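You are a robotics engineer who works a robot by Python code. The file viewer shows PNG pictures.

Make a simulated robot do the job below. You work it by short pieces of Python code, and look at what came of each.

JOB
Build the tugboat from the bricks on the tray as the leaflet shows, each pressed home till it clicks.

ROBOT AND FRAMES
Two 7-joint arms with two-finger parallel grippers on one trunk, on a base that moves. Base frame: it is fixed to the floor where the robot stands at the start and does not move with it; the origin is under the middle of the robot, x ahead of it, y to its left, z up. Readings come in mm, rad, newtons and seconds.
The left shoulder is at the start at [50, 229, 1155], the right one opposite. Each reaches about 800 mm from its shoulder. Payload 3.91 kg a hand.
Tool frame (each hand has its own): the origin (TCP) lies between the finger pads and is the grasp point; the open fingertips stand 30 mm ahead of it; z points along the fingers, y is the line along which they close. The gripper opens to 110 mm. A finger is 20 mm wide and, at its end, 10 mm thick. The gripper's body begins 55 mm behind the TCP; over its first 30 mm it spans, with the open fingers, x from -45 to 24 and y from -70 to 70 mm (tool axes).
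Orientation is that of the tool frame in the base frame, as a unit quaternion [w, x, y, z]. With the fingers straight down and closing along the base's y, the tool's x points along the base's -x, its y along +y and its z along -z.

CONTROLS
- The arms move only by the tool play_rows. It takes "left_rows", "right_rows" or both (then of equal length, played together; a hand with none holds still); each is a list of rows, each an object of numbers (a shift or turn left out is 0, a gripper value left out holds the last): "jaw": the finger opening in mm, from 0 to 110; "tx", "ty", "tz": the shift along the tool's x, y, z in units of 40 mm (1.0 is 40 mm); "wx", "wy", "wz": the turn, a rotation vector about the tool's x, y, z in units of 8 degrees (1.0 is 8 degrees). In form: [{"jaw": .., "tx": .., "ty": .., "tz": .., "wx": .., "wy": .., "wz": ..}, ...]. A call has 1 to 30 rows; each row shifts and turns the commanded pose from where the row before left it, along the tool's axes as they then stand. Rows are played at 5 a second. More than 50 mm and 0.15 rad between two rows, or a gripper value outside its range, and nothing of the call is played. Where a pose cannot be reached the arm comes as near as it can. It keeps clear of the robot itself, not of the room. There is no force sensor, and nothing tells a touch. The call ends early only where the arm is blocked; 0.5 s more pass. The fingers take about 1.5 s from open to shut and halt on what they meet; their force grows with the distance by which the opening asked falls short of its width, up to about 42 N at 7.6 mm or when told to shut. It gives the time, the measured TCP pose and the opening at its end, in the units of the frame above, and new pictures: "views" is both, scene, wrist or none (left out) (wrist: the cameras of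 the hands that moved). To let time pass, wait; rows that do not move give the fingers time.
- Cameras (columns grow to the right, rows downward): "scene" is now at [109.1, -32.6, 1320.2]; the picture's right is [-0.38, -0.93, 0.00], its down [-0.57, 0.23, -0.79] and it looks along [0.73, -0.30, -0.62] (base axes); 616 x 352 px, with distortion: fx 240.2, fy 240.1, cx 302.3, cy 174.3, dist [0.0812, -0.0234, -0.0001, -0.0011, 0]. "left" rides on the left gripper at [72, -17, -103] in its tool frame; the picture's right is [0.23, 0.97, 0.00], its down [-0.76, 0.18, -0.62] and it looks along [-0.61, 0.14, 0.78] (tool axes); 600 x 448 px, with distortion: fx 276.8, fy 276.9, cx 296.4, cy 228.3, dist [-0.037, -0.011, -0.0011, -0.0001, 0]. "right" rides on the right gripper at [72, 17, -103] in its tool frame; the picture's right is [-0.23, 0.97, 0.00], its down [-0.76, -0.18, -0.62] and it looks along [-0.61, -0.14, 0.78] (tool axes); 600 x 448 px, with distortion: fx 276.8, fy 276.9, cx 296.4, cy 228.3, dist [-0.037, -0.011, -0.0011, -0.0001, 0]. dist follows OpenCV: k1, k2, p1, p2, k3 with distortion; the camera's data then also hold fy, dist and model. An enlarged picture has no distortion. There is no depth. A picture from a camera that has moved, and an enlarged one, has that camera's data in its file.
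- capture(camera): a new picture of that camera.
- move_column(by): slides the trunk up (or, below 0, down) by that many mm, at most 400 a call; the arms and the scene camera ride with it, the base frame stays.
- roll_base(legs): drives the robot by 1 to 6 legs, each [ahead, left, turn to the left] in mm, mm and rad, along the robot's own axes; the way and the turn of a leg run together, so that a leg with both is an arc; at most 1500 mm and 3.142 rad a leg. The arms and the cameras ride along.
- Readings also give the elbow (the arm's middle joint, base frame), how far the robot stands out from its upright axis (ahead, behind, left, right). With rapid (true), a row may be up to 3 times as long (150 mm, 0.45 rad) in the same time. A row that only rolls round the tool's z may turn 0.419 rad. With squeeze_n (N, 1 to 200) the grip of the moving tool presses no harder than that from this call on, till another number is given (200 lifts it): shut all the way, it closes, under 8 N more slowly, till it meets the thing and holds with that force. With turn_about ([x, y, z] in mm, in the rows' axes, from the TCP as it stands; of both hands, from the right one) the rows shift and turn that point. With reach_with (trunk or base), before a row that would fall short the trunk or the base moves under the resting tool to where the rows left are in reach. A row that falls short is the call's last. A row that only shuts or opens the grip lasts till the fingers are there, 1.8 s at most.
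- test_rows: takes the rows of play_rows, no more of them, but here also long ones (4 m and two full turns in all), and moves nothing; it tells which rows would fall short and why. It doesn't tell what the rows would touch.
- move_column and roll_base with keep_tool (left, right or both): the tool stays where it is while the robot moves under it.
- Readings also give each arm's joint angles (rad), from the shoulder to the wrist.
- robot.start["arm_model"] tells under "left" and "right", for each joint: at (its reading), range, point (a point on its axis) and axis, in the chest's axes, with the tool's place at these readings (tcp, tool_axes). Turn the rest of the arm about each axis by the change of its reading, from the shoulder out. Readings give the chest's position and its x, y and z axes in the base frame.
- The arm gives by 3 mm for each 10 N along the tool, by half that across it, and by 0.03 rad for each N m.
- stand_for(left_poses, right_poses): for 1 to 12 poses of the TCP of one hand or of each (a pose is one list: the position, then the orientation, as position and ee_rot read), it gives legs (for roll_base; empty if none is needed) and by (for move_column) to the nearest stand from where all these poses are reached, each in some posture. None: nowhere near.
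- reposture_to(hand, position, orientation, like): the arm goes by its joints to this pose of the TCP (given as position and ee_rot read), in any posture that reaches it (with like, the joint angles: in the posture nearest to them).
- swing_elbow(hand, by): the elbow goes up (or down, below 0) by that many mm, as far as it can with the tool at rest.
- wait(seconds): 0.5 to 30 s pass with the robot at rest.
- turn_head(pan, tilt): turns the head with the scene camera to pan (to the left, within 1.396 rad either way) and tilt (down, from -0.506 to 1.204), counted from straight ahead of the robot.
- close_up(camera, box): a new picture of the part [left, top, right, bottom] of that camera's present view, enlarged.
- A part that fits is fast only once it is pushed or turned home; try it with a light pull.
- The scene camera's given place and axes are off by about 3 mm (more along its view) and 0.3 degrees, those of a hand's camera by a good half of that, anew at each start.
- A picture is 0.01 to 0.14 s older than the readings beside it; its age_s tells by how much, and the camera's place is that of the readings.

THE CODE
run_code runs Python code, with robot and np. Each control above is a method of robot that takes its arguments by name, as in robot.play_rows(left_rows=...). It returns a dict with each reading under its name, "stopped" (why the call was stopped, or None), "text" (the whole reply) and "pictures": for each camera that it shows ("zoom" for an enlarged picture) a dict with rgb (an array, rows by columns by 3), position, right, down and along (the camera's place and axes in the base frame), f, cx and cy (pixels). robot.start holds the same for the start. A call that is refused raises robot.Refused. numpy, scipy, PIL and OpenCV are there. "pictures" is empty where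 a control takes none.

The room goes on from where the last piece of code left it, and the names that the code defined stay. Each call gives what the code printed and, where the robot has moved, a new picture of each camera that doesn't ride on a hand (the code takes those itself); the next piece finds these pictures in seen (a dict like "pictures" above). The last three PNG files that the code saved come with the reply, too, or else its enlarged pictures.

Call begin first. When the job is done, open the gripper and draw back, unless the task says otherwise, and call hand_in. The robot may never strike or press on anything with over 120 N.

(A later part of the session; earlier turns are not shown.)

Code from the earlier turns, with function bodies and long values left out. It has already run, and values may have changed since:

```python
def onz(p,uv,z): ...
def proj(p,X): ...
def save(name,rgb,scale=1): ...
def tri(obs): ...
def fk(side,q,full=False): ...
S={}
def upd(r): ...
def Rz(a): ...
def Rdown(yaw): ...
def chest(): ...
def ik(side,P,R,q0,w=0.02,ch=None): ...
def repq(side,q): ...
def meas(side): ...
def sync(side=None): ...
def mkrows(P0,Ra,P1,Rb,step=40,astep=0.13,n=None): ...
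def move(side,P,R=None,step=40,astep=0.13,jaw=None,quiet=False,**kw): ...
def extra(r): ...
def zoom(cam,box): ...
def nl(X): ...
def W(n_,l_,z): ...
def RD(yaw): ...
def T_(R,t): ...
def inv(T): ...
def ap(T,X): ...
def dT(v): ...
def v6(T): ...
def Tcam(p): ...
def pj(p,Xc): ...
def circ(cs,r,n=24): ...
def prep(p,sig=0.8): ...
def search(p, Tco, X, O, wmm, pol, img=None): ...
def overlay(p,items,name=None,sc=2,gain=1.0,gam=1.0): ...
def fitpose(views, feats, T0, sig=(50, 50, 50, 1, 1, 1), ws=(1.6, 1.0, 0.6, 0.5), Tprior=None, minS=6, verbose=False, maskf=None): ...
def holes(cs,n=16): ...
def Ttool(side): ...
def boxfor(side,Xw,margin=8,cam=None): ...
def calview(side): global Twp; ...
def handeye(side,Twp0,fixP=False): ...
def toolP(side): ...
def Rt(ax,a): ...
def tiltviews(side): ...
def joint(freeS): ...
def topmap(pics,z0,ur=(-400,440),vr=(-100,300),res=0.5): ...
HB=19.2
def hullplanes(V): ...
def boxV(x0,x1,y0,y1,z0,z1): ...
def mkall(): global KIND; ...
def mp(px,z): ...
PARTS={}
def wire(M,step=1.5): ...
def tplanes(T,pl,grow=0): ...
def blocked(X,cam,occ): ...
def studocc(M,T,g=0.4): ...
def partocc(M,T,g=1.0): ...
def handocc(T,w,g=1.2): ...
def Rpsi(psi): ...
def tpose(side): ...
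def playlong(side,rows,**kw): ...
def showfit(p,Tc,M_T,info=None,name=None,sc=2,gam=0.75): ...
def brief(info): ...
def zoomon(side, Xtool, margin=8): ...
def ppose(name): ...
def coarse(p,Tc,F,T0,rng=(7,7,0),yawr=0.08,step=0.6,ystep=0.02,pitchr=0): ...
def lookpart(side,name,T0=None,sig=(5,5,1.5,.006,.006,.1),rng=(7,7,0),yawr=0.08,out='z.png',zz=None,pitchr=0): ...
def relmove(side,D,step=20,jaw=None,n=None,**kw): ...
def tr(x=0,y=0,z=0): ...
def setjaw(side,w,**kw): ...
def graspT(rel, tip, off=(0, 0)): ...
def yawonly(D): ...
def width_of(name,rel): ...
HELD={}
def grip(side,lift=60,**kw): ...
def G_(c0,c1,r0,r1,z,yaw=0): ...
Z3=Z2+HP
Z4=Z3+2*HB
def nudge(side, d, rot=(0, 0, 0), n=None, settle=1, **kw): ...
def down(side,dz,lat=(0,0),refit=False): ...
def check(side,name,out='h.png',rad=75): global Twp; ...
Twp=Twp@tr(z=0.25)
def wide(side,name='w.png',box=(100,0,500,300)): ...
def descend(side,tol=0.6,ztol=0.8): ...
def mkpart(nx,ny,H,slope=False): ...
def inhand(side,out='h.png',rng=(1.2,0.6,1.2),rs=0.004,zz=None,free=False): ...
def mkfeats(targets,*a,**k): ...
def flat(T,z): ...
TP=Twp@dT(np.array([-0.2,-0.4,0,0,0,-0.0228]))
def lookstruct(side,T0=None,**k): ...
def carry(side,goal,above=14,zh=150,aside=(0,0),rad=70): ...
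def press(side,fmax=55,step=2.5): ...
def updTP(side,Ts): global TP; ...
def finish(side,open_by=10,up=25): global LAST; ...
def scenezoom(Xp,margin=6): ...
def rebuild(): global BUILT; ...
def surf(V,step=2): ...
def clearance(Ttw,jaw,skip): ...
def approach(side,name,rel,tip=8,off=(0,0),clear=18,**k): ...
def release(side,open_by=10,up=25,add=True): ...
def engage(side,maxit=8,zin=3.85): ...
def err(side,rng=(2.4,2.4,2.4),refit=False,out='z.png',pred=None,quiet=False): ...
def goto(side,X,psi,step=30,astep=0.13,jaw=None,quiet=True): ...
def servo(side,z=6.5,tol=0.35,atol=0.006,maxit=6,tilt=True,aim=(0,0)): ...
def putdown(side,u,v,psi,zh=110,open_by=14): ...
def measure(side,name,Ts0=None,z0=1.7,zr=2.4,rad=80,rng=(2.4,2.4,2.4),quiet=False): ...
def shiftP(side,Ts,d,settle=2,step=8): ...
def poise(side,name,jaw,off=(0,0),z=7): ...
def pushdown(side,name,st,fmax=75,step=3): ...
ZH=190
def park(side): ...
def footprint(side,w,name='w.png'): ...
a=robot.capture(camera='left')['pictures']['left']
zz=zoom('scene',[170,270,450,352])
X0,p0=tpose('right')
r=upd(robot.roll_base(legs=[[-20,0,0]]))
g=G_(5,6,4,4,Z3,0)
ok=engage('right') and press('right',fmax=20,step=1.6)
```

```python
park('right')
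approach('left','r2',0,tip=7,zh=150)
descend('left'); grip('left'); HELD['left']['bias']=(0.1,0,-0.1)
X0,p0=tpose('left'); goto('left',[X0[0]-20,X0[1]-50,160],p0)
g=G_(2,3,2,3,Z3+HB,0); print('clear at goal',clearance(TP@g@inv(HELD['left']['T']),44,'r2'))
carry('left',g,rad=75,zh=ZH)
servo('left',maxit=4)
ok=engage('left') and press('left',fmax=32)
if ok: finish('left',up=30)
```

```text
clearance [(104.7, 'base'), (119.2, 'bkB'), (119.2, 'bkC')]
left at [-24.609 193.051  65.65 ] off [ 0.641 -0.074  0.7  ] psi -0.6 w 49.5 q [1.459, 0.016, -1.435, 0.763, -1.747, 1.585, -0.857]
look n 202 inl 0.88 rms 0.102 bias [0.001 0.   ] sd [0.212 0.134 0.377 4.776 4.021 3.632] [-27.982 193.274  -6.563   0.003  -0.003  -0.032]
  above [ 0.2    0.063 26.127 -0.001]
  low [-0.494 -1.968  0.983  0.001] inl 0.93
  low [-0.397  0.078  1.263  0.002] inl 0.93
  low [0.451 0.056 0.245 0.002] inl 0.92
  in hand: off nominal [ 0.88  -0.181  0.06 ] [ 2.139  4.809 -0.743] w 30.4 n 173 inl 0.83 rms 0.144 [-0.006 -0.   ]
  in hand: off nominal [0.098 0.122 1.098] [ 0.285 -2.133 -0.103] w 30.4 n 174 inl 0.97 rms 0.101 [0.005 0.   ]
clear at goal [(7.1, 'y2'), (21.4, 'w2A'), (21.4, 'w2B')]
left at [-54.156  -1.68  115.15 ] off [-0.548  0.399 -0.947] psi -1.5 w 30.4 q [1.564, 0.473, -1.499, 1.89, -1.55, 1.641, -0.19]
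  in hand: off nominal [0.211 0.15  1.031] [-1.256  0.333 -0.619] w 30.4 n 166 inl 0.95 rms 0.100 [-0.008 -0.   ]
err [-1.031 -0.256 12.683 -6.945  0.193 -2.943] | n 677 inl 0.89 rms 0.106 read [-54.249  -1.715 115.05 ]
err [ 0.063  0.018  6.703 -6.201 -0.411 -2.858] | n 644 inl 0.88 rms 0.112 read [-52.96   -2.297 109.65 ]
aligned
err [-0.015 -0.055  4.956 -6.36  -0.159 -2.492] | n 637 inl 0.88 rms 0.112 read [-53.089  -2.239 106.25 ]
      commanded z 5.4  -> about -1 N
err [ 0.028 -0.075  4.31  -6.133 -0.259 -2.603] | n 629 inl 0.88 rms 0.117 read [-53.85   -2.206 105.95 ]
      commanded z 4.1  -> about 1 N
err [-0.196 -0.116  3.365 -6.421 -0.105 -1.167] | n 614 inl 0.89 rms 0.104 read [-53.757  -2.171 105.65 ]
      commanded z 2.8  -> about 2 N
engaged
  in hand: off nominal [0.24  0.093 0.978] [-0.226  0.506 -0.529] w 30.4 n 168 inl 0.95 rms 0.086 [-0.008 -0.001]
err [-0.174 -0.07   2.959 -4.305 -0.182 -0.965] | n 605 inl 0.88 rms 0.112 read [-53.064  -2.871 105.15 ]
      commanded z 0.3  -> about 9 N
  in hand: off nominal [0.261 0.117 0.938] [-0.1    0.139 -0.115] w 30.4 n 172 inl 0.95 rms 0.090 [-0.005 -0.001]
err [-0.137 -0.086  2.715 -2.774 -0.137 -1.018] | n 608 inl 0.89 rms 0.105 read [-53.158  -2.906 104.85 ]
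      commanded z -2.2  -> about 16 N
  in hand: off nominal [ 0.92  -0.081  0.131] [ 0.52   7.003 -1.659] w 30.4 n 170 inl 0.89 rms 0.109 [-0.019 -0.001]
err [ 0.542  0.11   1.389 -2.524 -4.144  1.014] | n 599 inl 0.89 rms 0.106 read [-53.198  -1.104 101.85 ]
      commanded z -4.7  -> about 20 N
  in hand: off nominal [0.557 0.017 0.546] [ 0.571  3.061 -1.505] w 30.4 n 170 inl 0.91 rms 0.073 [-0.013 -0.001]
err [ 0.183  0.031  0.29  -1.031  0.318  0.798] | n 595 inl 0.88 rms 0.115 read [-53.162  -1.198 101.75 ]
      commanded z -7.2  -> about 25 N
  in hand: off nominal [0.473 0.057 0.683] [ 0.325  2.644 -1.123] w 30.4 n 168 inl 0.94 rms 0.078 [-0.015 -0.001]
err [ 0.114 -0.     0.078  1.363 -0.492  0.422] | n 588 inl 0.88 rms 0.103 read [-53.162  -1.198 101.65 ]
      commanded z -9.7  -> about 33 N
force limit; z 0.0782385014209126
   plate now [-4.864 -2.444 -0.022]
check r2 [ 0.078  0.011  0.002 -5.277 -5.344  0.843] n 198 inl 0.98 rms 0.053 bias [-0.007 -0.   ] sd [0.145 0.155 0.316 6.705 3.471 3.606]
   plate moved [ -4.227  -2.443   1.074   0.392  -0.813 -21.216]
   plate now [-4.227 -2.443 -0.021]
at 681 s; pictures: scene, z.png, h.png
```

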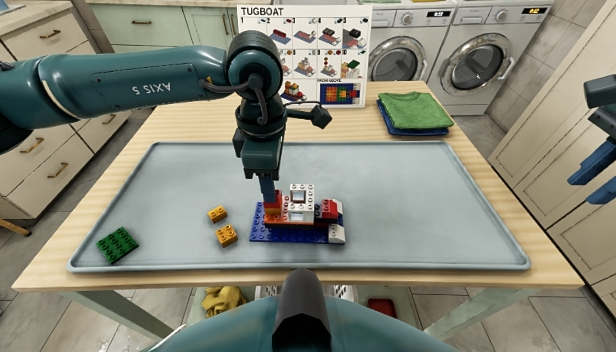

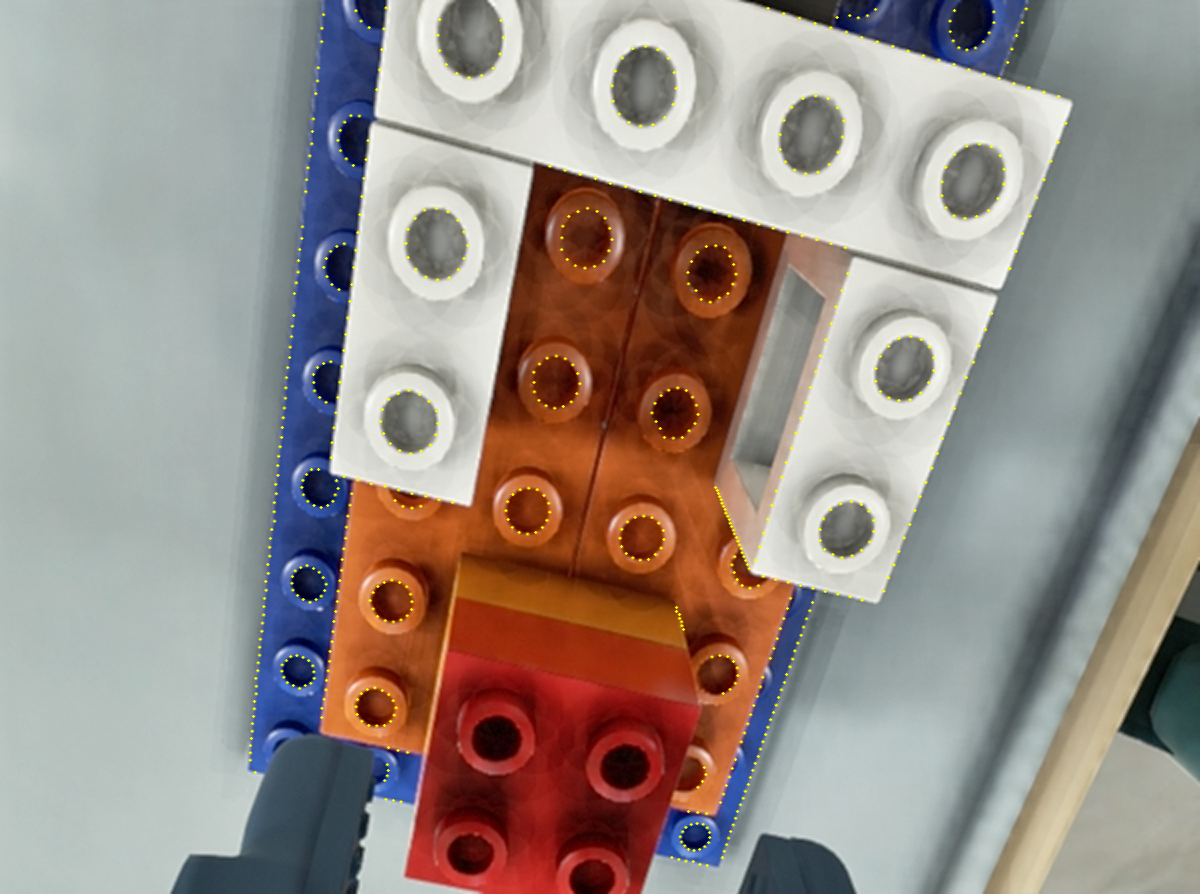

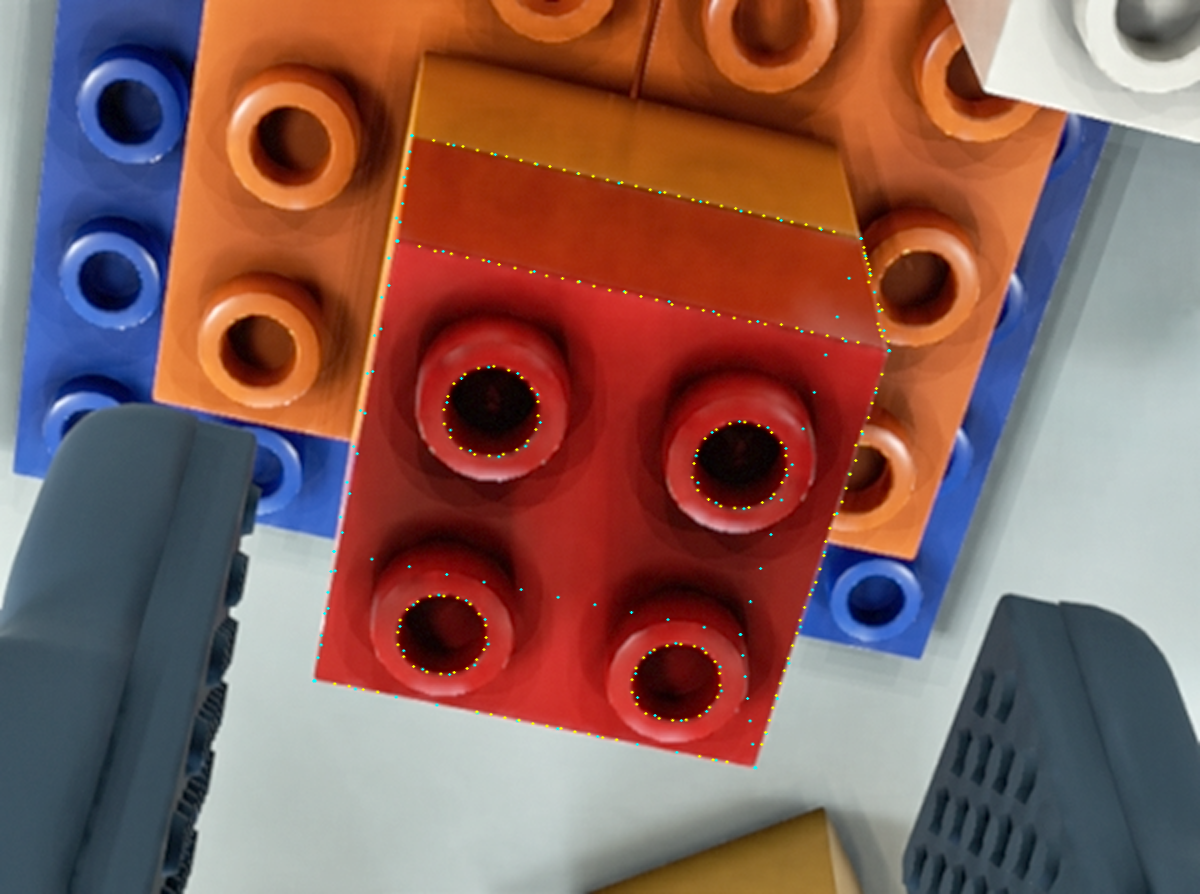

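```python
X0,p0=tpose('left'); goto('left',[X0[0],X0[1],ZH],p0,jaw=100)
goto('left',[-175,-15,ZH],np.radians(30)); goto('left',[-175,-15,120],np.radians(30))
for k in ('y1','ysl'):
    T,info=lookpart('left',k,out=k+'.png'); PARTS[k]['Tw']=Ttool('left')@T; print(k,brief(info),v6(inv(Twp)@PARTS[k]['Tw']))
for rel in (0,np.pi/2): print(rel,clearance(PARTS['y1']['Tw']@inv(graspT(rel,7)),46,'y1'))
```

```text
y1 n 302 inl 0.97 rms 0.053 bias [ 0.044 -0.002] sd [0.105 0.08  0.301 2.862 3.116 2.055] [-146.85   -42.136   -7.412   -0.006    0.003    0.624]
ysl n 165 inl 0.98 rms 0.040 bias [-0.021 -0.001] sd [0.087 0.122 0.428 3.182 3.868 3.217] [-181.973   12.981   -7.633    0.001    0.004    2.252]
0 [(7.7, 'ysl'), (23.7, 'base'), (56.7, 'bkC')]
1.5707963267948966 [(13.6, 'base'), (36.4, 'bkC'), (36.4, 'orA')]
at 685 s; pictures: scene, y1.png, ysl.png
```

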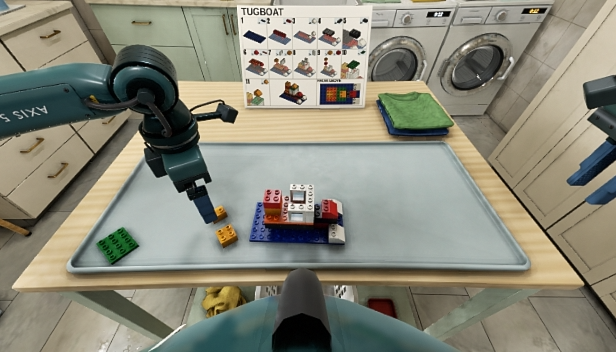

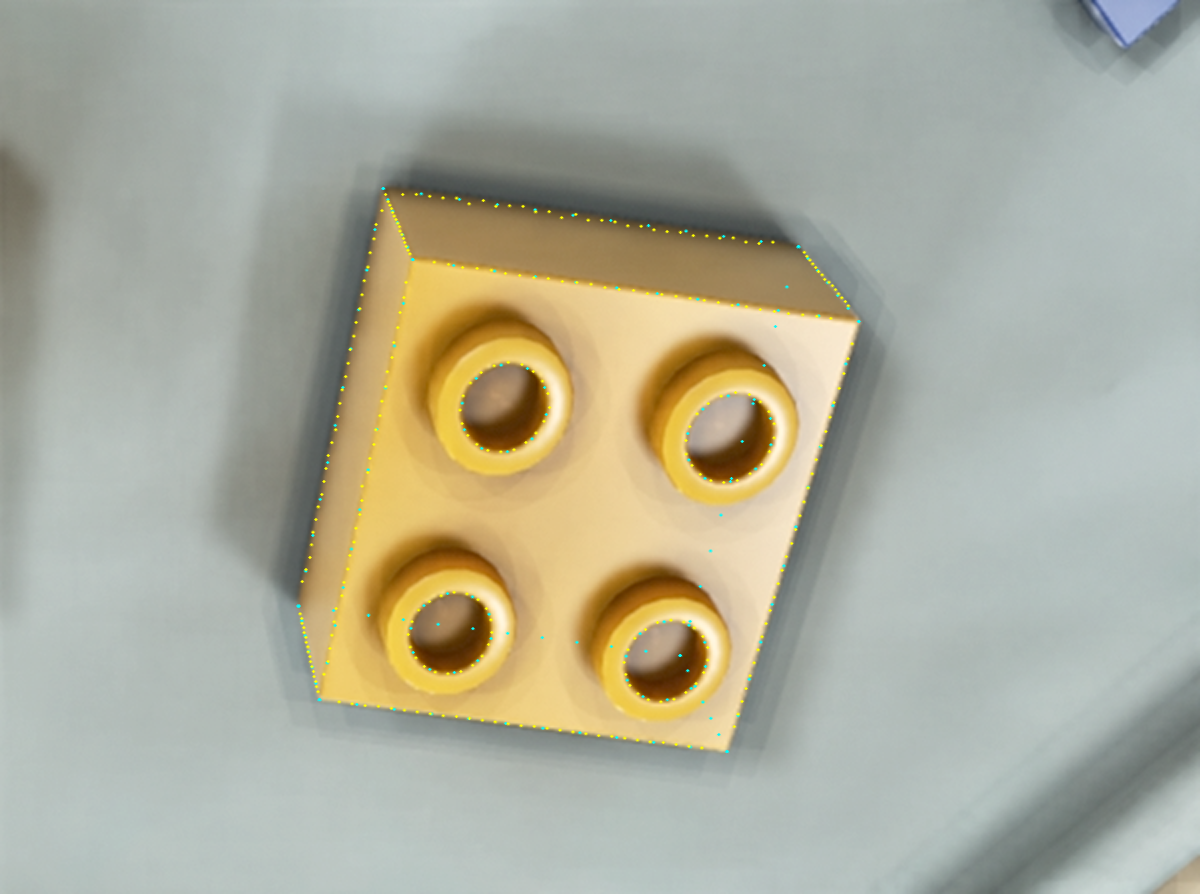

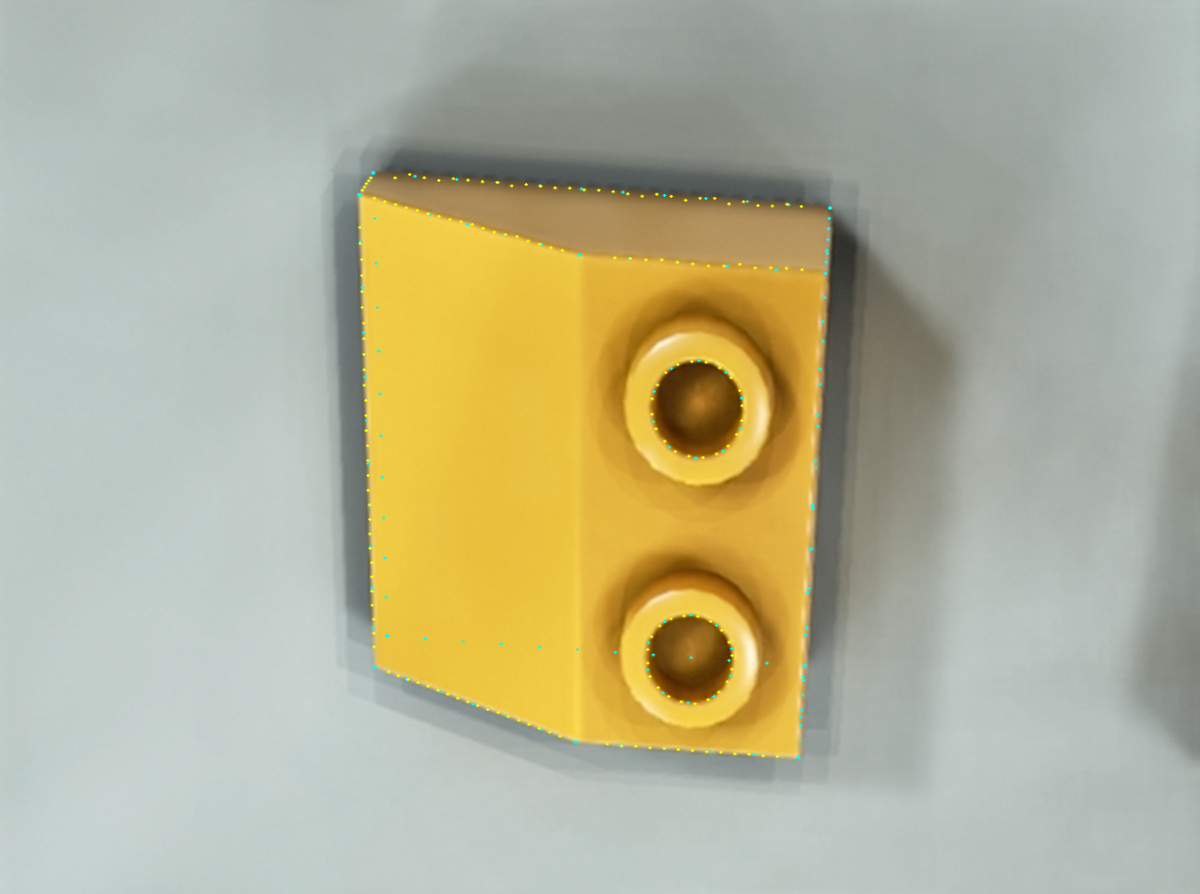

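```python
approach('left','y1',0,tip=7,clear=13,zh=120)
descend('left'); grip('left'); HELD['left']['bias']=(0.1,0,-0.1)
g=G_(2,3,2,3,Z3+2*HB,0); print('clear at goal',clearance(TP@g@inv(HELD['left']['T']),44,'y1'))
carry('left',g,rad=75,zh=ZH)
servo('left',maxit=4)
ok=engage('left') and press('left',fmax=32)
if ok: finish('left',up=30)
```

```text
clearance [(8.2, 'ysl'), (23.7, 'base'), (56.7, 'bkC')]
left at [-146.745  -41.816   64.65 ] off [ 0.061  0.085 -0.3  ] psi 35.9 w 44.9 q [1.461, 0.817, -1.574, 2.162, -1.679, 1.543, 0.391]
look n 201 inl 0.95 rms 0.073 bias [-0.002 -0.   ] sd [0.159 0.125 0.341 4.788 3.398 3.414] [-146.286  -41.785   -6.923   -0.009    0.003    0.624]
  above [ 0.38   0.661 27.272  0.003]
  low [ 1.398 -0.888  1.31  -0.006] inl 0.96
  low [-0.03  -0.684  0.32   0.003] inl 0.95
  low [-0.582  0.165  0.174  0.003] inl 0.97
  in hand: off nominal [-0.427 -0.13   0.158] [ 1.642  4.095 -1.598] w 30.2 n 171 inl 0.93 rms 0.079 [-0.015 -0.   ]
  in hand: off nominal [-1.24   0.143  1.262] [-0.535 -0.843 -0.732] w 30.3 n 164 inl 0.96 rms 0.063 [-0.001 -0.001]
clear at goal [(7.2, 'r2'), (21.3, 'w2A'), (21.4, 'w2B')]
left at [-51.549  -0.374 136.45 ] off [-0.543  0.955  0.987] psi -1.2 w 30.3 q [1.583, 0.461, -1.456, 1.883, -1.527, 1.679, -0.18]
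  in hand: off nominal [-1.039  0.105  0.969] [-0.215 -0.926 -0.711] w 30.3 n 169 inl 0.98 rms 0.103 [-0.003 -0.   ]
err [ 0.428  1.286 16.291  5.917 -2.29   1.856] | n 757 inl 0.85 rms 0.124 read [-51.549  -0.374 136.55 ]
err [-0.157  0.396  5.565  5.56  -2.794  2.188] | n 720 inl 0.84 rms 0.120 read [-50.936  -2.28  127.15 ]
err [-0.921 -0.545  6.95   6.655 -2.524  2.021] | n 705 inl 0.85 rms 0.118 read [-51.942  -2.447 128.35 ]
err [-0.026 -0.277  6.09   6.719 -2.157  1.936] | n 720 inl 0.84 rms 0.117 read [-51.858  -2.95  127.85 ]
aligned
err [ 0.007 -0.141  5.779  5.954 -2.052  1.793] | n 717 inl 0.85 rms 0.121 read [-51.112  -1.812 127.15 ]
      commanded z 4.8  -> about 3 N
err [-0.032 -0.244  4.172  5.816 -2.386  2.054] | n 708 inl 0.85 rms 0.120 read [-51.042  -1.999 125.05 ]
      commanded z 3.5  -> about 2 N
err [-0.011  0.091  3.354  5.981 -2.287 -0.297] | n 691 inl 0.85 rms 0.129 read [-50.493  -1.471 125.25 ]
      commanded z 2.7  -> about 2 N
engaged
  in hand: off nominal [-1.029  0.117  0.961] [-0.345 -0.429 -0.44 ] w 30.3 n 169 inl 0.98 rms 0.092 [-0.003 -0.001]
err [ 0.002  0.069  3.092  7.562 -2.779 -0.48 ] | n 681 inl 0.84 rms 0.124 read [-50.493  -1.471 124.95 ]
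      commanded z 0.2  -> about 10 N
  in hand: off nominal [-1.01   0.102  0.915] [-0.509 -0.296 -0.476] w 30.3 n 168 inl 0.99 rms 0.092 [ 0.002 -0.001]
err [ 0.034  0.079  2.876  8.042 -3.109 -0.186] | n 676 inl 0.85 rms 0.115 read [-50.493  -1.471 124.75 ]
      commanded z -2.3  -> about 17 N
  in hand: off nominal [-1.054  0.131  1.003] [-0.648 -0.327 -0.262] w 30.3 n 168 inl 0.98 rms 0.092 [-0.001 -0.001]
err [-0.044  0.059  0.747  9.252 -4.257 -0.753] | n 673 inl 0.85 rms 0.123 read [-51.636  -2.972 121.75 ]
      commanded z -4.8  -> about 18 N
  in hand: off nominal [-1.08   0.135  0.983] [-0.687 -1.143 -0.121] w 30.3 n 169 inl 0.99 rms 0.098 [ 0.004 -0.001]
err [-0.054  0.067  0.073  7.904 -2.096 -0.942] | n 667 inl 0.84 rms 0.129 read [-51.484  -2.808 121.55 ]
      commanded z -7.3  -> about 25 N
  in hand: off nominal [-1.063  0.119  0.925] [-0.83  -0.831 -0.038] w 30.3 n 167 inl 0.98 rms 0.115 [ 0.022 -0.001]
err [-0.051  0.109  0.034  5.418 -0.617 -1.174] | n 667 inl 0.85 rms 0.130 read [-51.484  -2.808 121.45 ]
      commanded z -9.8  -> about 33 N
home
   plate now [-4.66  -3.893 -0.022]
check y1 [-0.278 -0.058 -0.667 -4.249  0.827  1.1  ] n 202 inl 0.96 rms 0.070 bias [-0.014 -0.001] sd [0.149 0.159 0.346 6.81  3.694 3.701]
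   plate moved [ -3.766  -1.696   1.21    1.568   0.344 -20.894]
   plate now [-3.766 -1.696 -0.021]
at 709 s; pictures: scene, z.png, h.png
```

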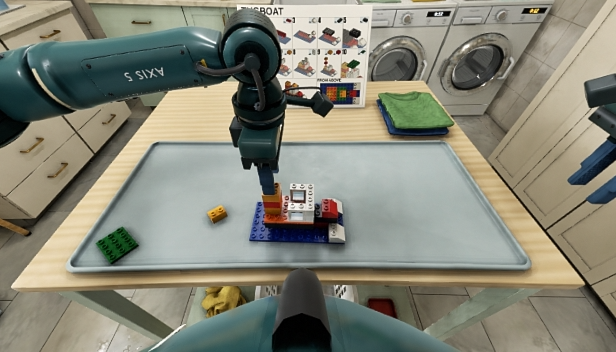

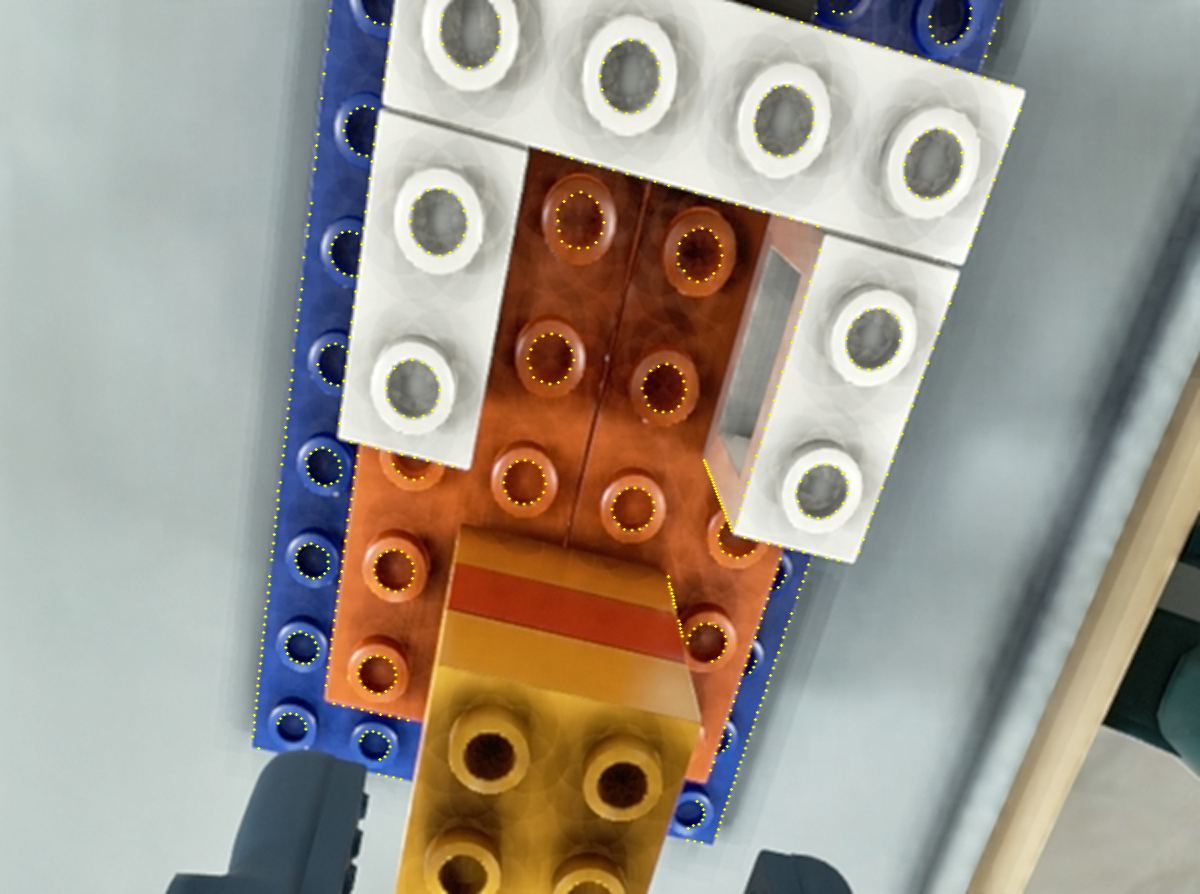

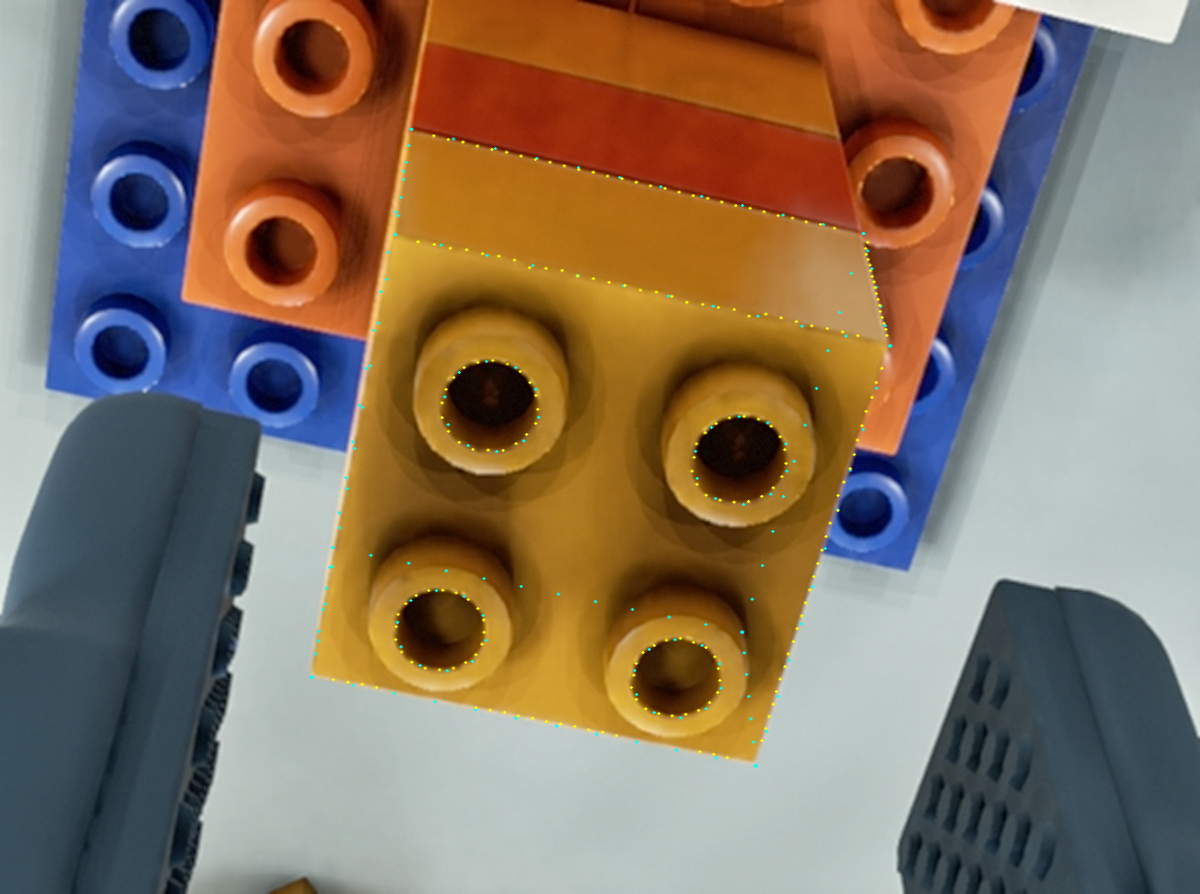

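```python
approach('left','green',np.pi/2,tip=2.0,clear=10,zh=ZH); footprint('left',73)
```

```text
clearance [(137.0, 'ysl'), (203.9, 'base'), (238.2, 'bkC')]
left at [-353.     -53.616   52.05 ] off [-0.702  2.082 -0.1  ] psi 50.2 w 73.2 q [1.353, 1.443, -1.494, 2.128, -1.669, 1.466, -0.019]
look n 499 inl 0.97 rms 0.068 bias [-0.001 -0.003] sd [0.037 0.073 0.14  2.712 2.93  1.338] [-351.686  -56.181   -6.326    0.002   -0.003   -0.674]
at 715 s; pictures: scene, z.png, w.png
```

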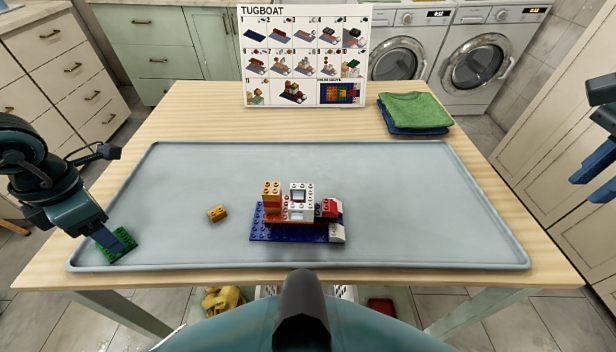

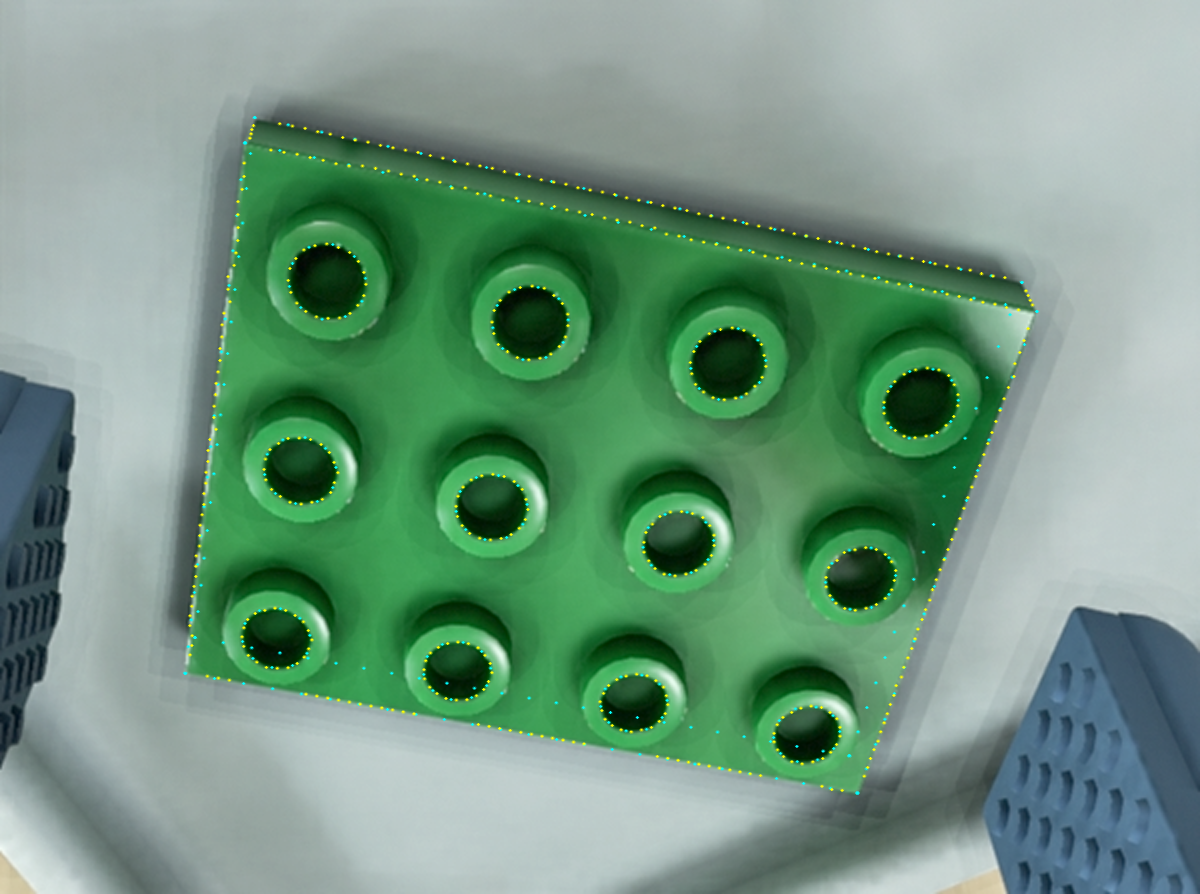

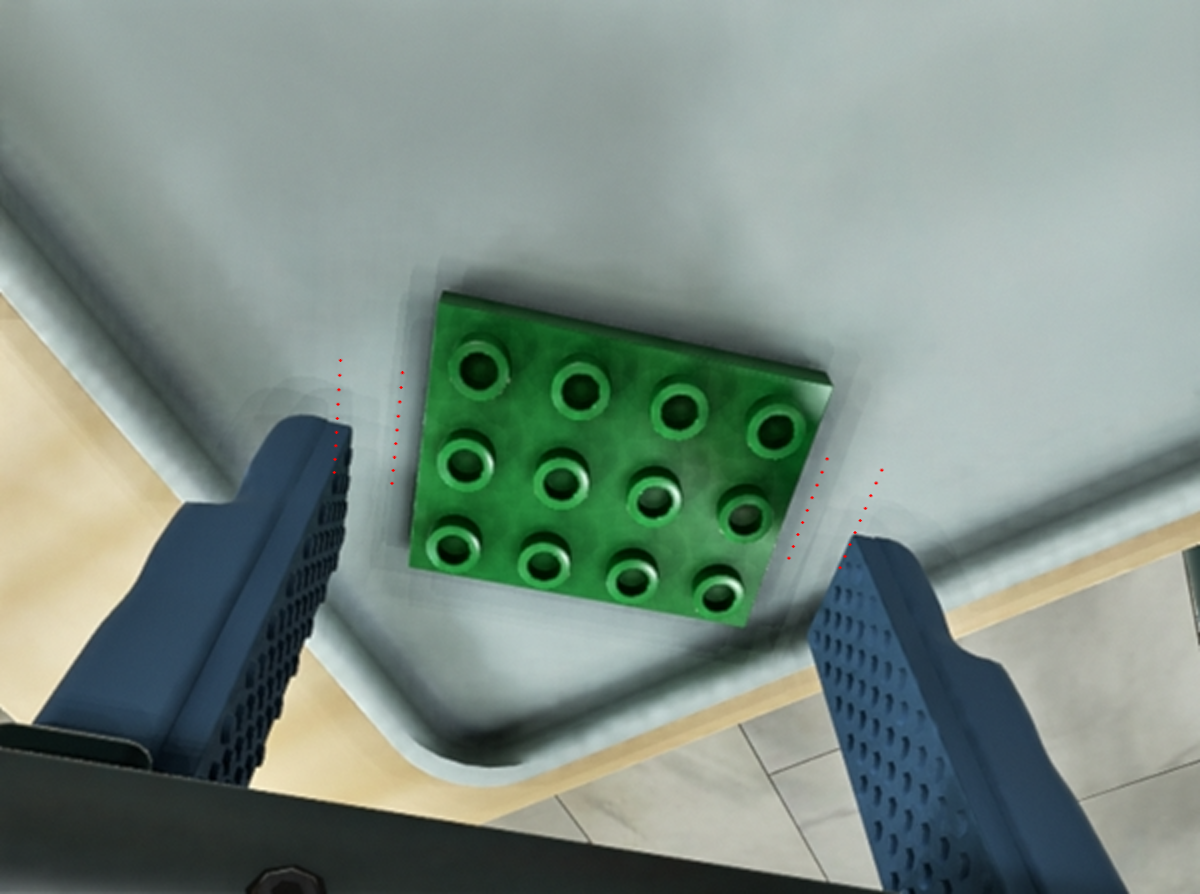

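```python
HELD['left']['G']=graspT(np.pi/2,2.0,(0,4))
descend('left',ztol=0.45); grip('left',lift=70,squeeze_n=25); HELD['left']['bias']=(0.05,0,-0.05)
g=G_(5,7,1,4,Z4,-np.pi/2); print('clear at goal',clearance(TP@g@inv(HELD['left']['T']),76,'green'))
carry('left',g,rad=85,zh=ZH)
servo('left',atol=0.005,maxit=5)
```

```text
above [ 0.028 -0.543 18.576 -0.003]
  low [ 0.26  -0.213  1.383  0.006] inl 0.96
  low [0.809 0.452 0.442 0.005] inl 0.96
  in hand: off nominal [0.826 0.081 0.46 ] [-2.    -0.262 -1.408] w 63.0 n 437 inl 0.95 rms 0.075 [-0.007 -0.004]
  in hand: off nominal [0.751 0.122 0.595] [-1.823 -2.933 -1.543] w 63.0 n 443 inl 0.99 rms 0.082 [-0.013 -0.003]
clear at goal [(6.1, 'w2B'), (6.2, 'win4'), (6.4, 'w2A')]
left at [  8.159  -2.496 130.65 ] off [ 0.772 -0.624  0.845] psi -1.5 w 63.0 q [1.587, 0.279, -1.485, 1.763, -1.539, 1.655, -0.122]
  in hand: off nominal [0.854 0.084 0.377] [ 0.903 -2.591 -1.396] w 63.0 n 434 inl 0.94 rms 0.084 [ 0.002 -0.001]
err [ 0.243  1.47  14.087  4.122  2.412 -3.862] | n 646 inl 0.79 rms 0.146 read [  8.159  -2.496 130.75 ]
err [ 0.491 -0.119  6.015  4.113  2.884 -3.908] | n 662 inl 0.79 rms 0.129 read [  7.717  -3.305 121.05 ]
err [ 0.42  -0.067  6.114  4.339  2.64  -3.901] | n 661 inl 0.80 rms 0.121 read [  7.681  -3.212 121.15 ]
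err [-0.634 -0.067  6.21   4.854  3.108 -4.314] | n 650 inl 0.80 rms 0.122 read [  5.525  -2.316 121.65 ]
err [ 0.34   0.949  7.116  4.462  2.447 -4.256] | n 666 inl 0.79 rms 0.141 read [  7.151  -1.808 121.35 ]
err [0.372 0.326 6.566 4.276 9.161 2.128] | n 652 inl 0.80 rms 0.138 read [  7.105  -2.253 120.85 ]
at 733 s; pictures: scene, h.png, z.png
```

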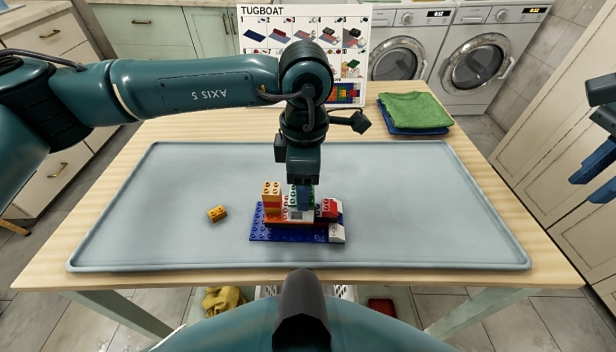

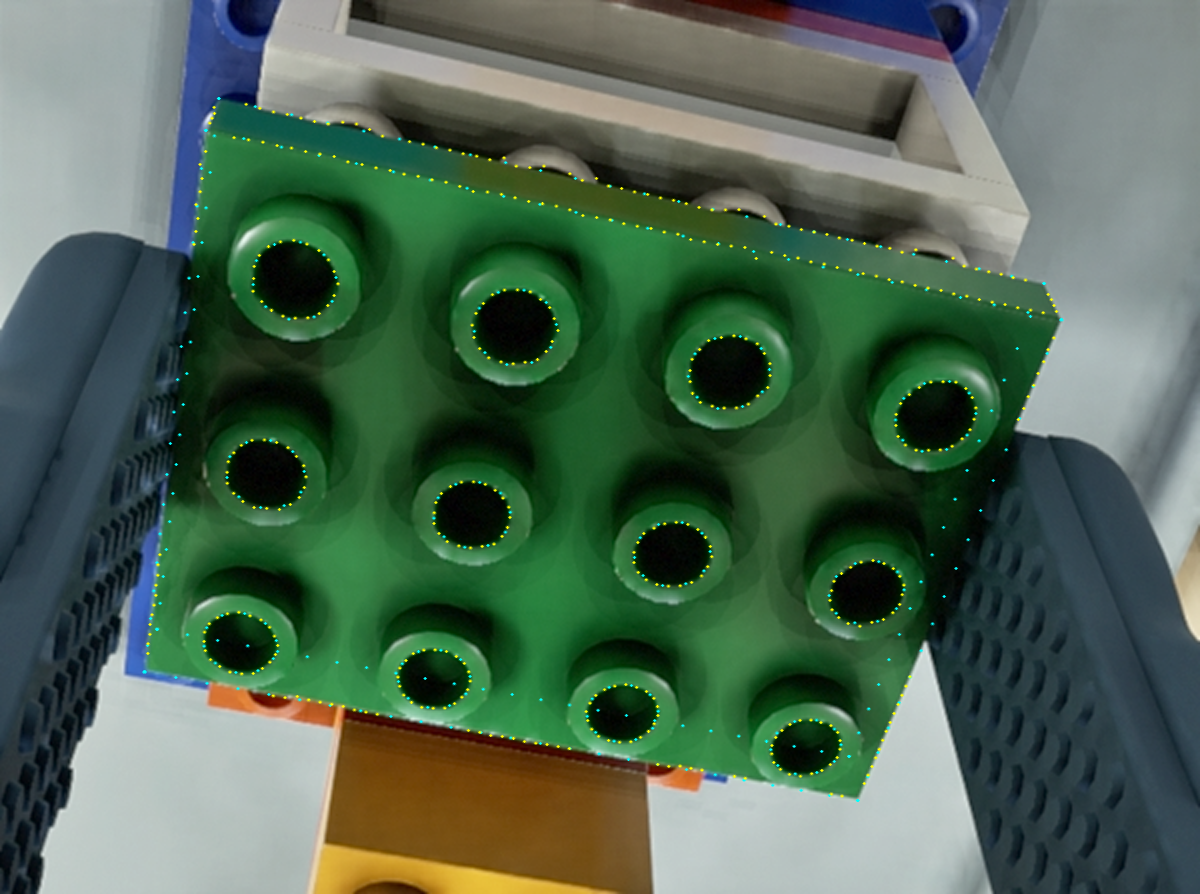

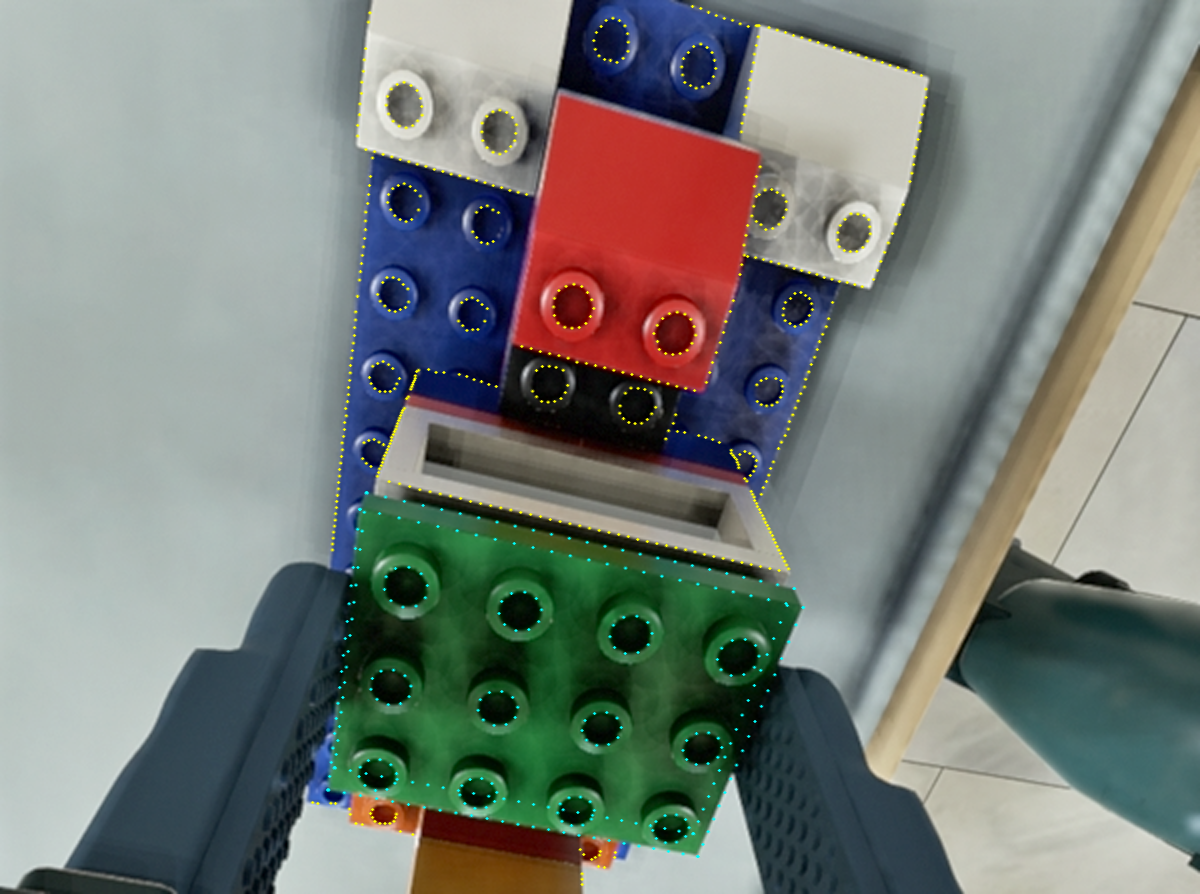

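```python
ok=engage('left')
if ok: e=down('left',1.8,refit=True)
```

```text
err [-0.805 -0.406  5.36   4.042  7.226  1.243] | n 646 inl 0.82 rms 0.139 read [  4.81   -1.838 121.15 ]
      commanded z 5.3  -> about 0 N
err [ 0.209 -0.294  4.11   3.409  7.717  0.379] | n 620 inl 0.77 rms 0.148 read [  6.64   -3.285 118.85 ]
      commanded z 4.0  -> about 0 N
err [ 0.145 -0.32   3.687  4.359  6.995 -1.018] | n 630 inl 0.79 rms 0.150 read [  6.546  -3.32  118.65 ]
      commanded z 2.7  -> about 3 N
engaged
  in hand: off nominal [0.912 0.046 0.272] [ 1.461 -1.709 -1.442] w 63.0 n 444 inl 0.98 rms 0.065 [ 0.005 -0.   ]
err [ 0.196 -0.211  3.597  6.323  5.642 -0.976] | n 639 inl 0.80 rms 0.142 read [  6.546  -3.32  118.35 ]
      commanded z 0.9  -> about 9 N
at 735 s; pictures: scene, h.png, z.png
```

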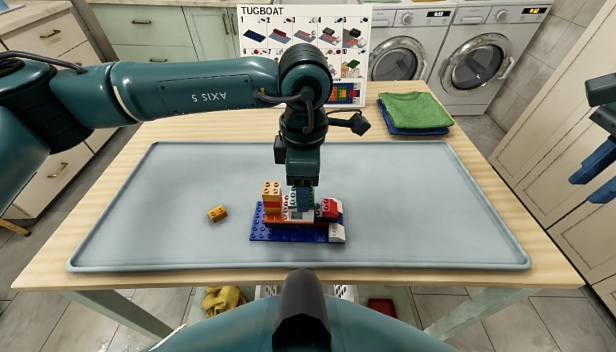

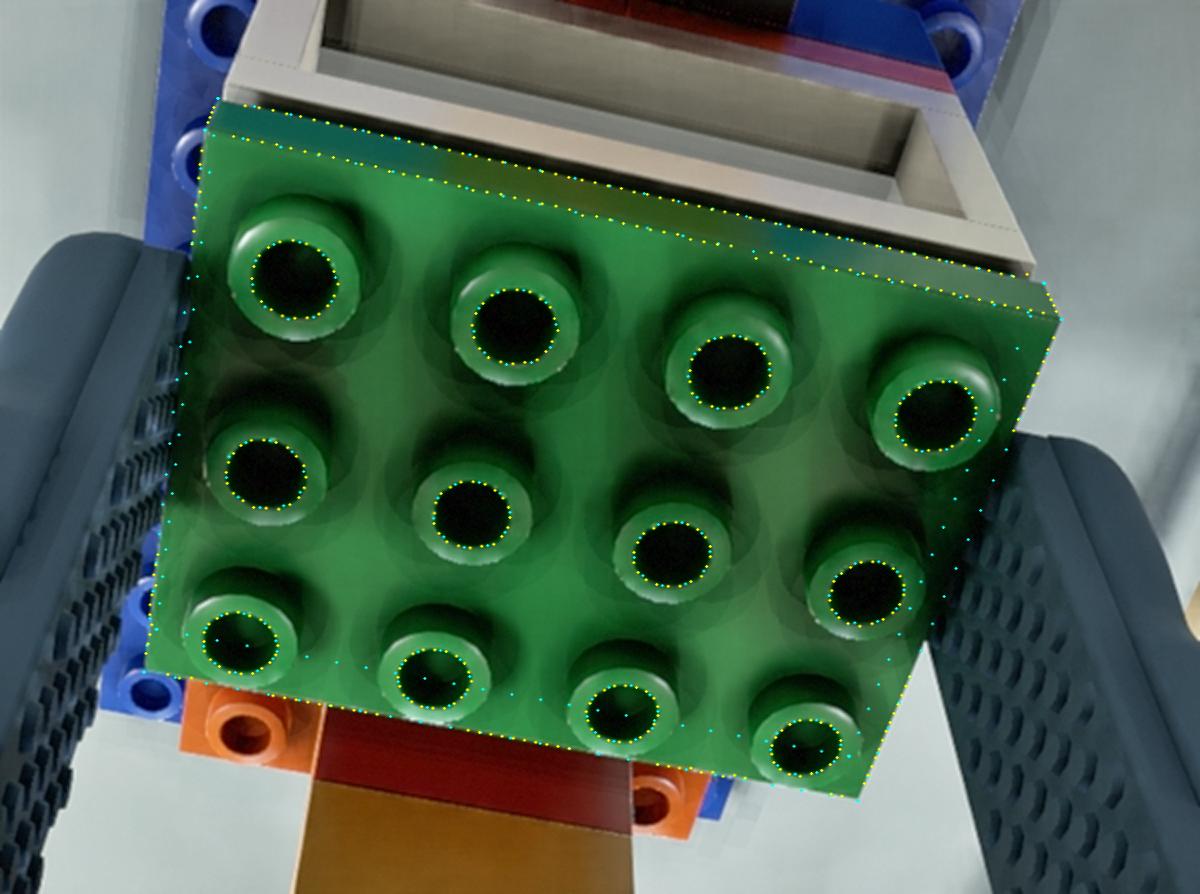

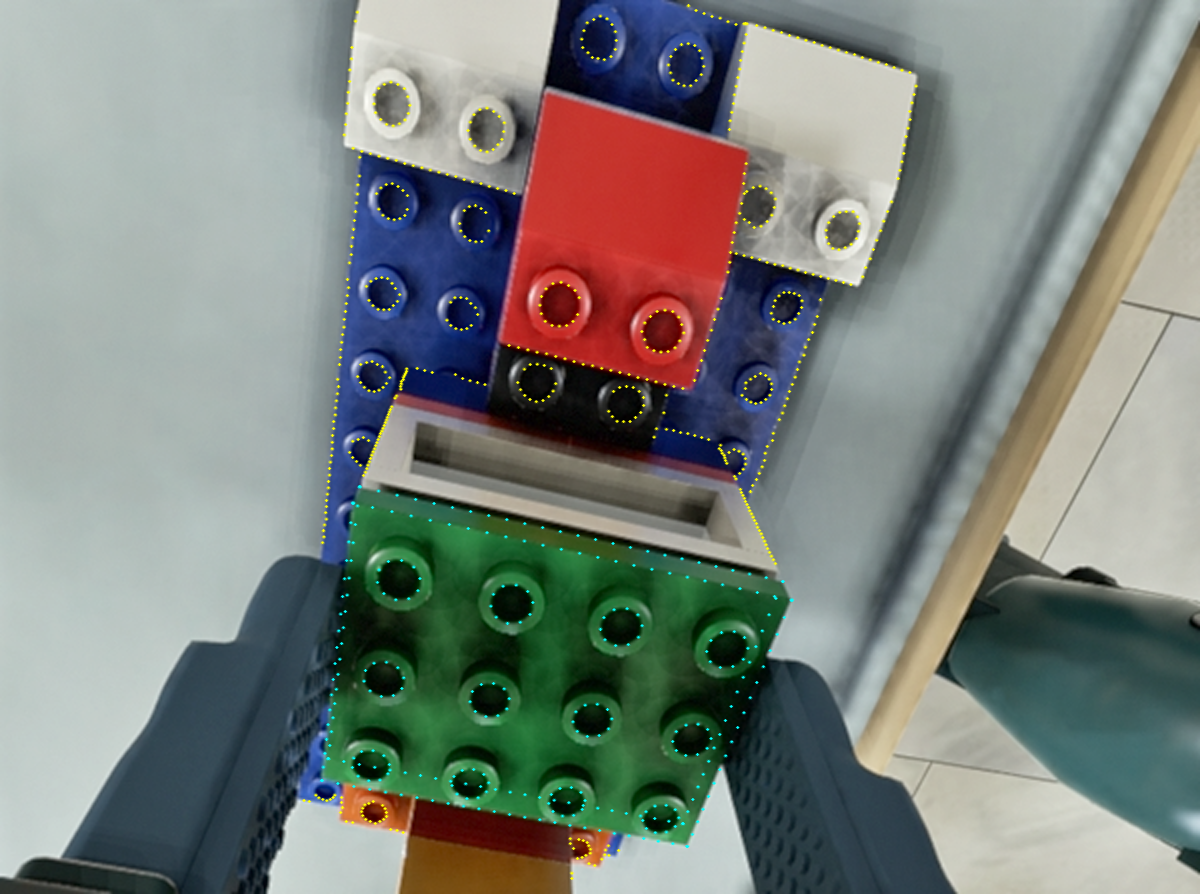

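```python
updTP('left',HELD['left']['Ts']); release('left',open_by=12,up=25)
st=poise('left','green',38,off=(4,0))
print(st[0],st[2])
wide('left')
```

```text
plate now [-4.601 -2.897 -0.019]
green [ 0.223 -0.289  3.54   6.465  4.675 -0.173] inl 0.96 | tips over home studs [ 2.763  0.502 21.112]
green [ 0.171 -0.252  3.657  8.778  7.683 -1.485] inl 0.97 | tips over home studs [4.364 0.691 6.   ]
[ 0.171 -0.252  3.657  0.009  0.008 -0.001] [4.364 0.691 6.   ]
at 739 s; pictures: scene, z.png, h.png, w.png
```

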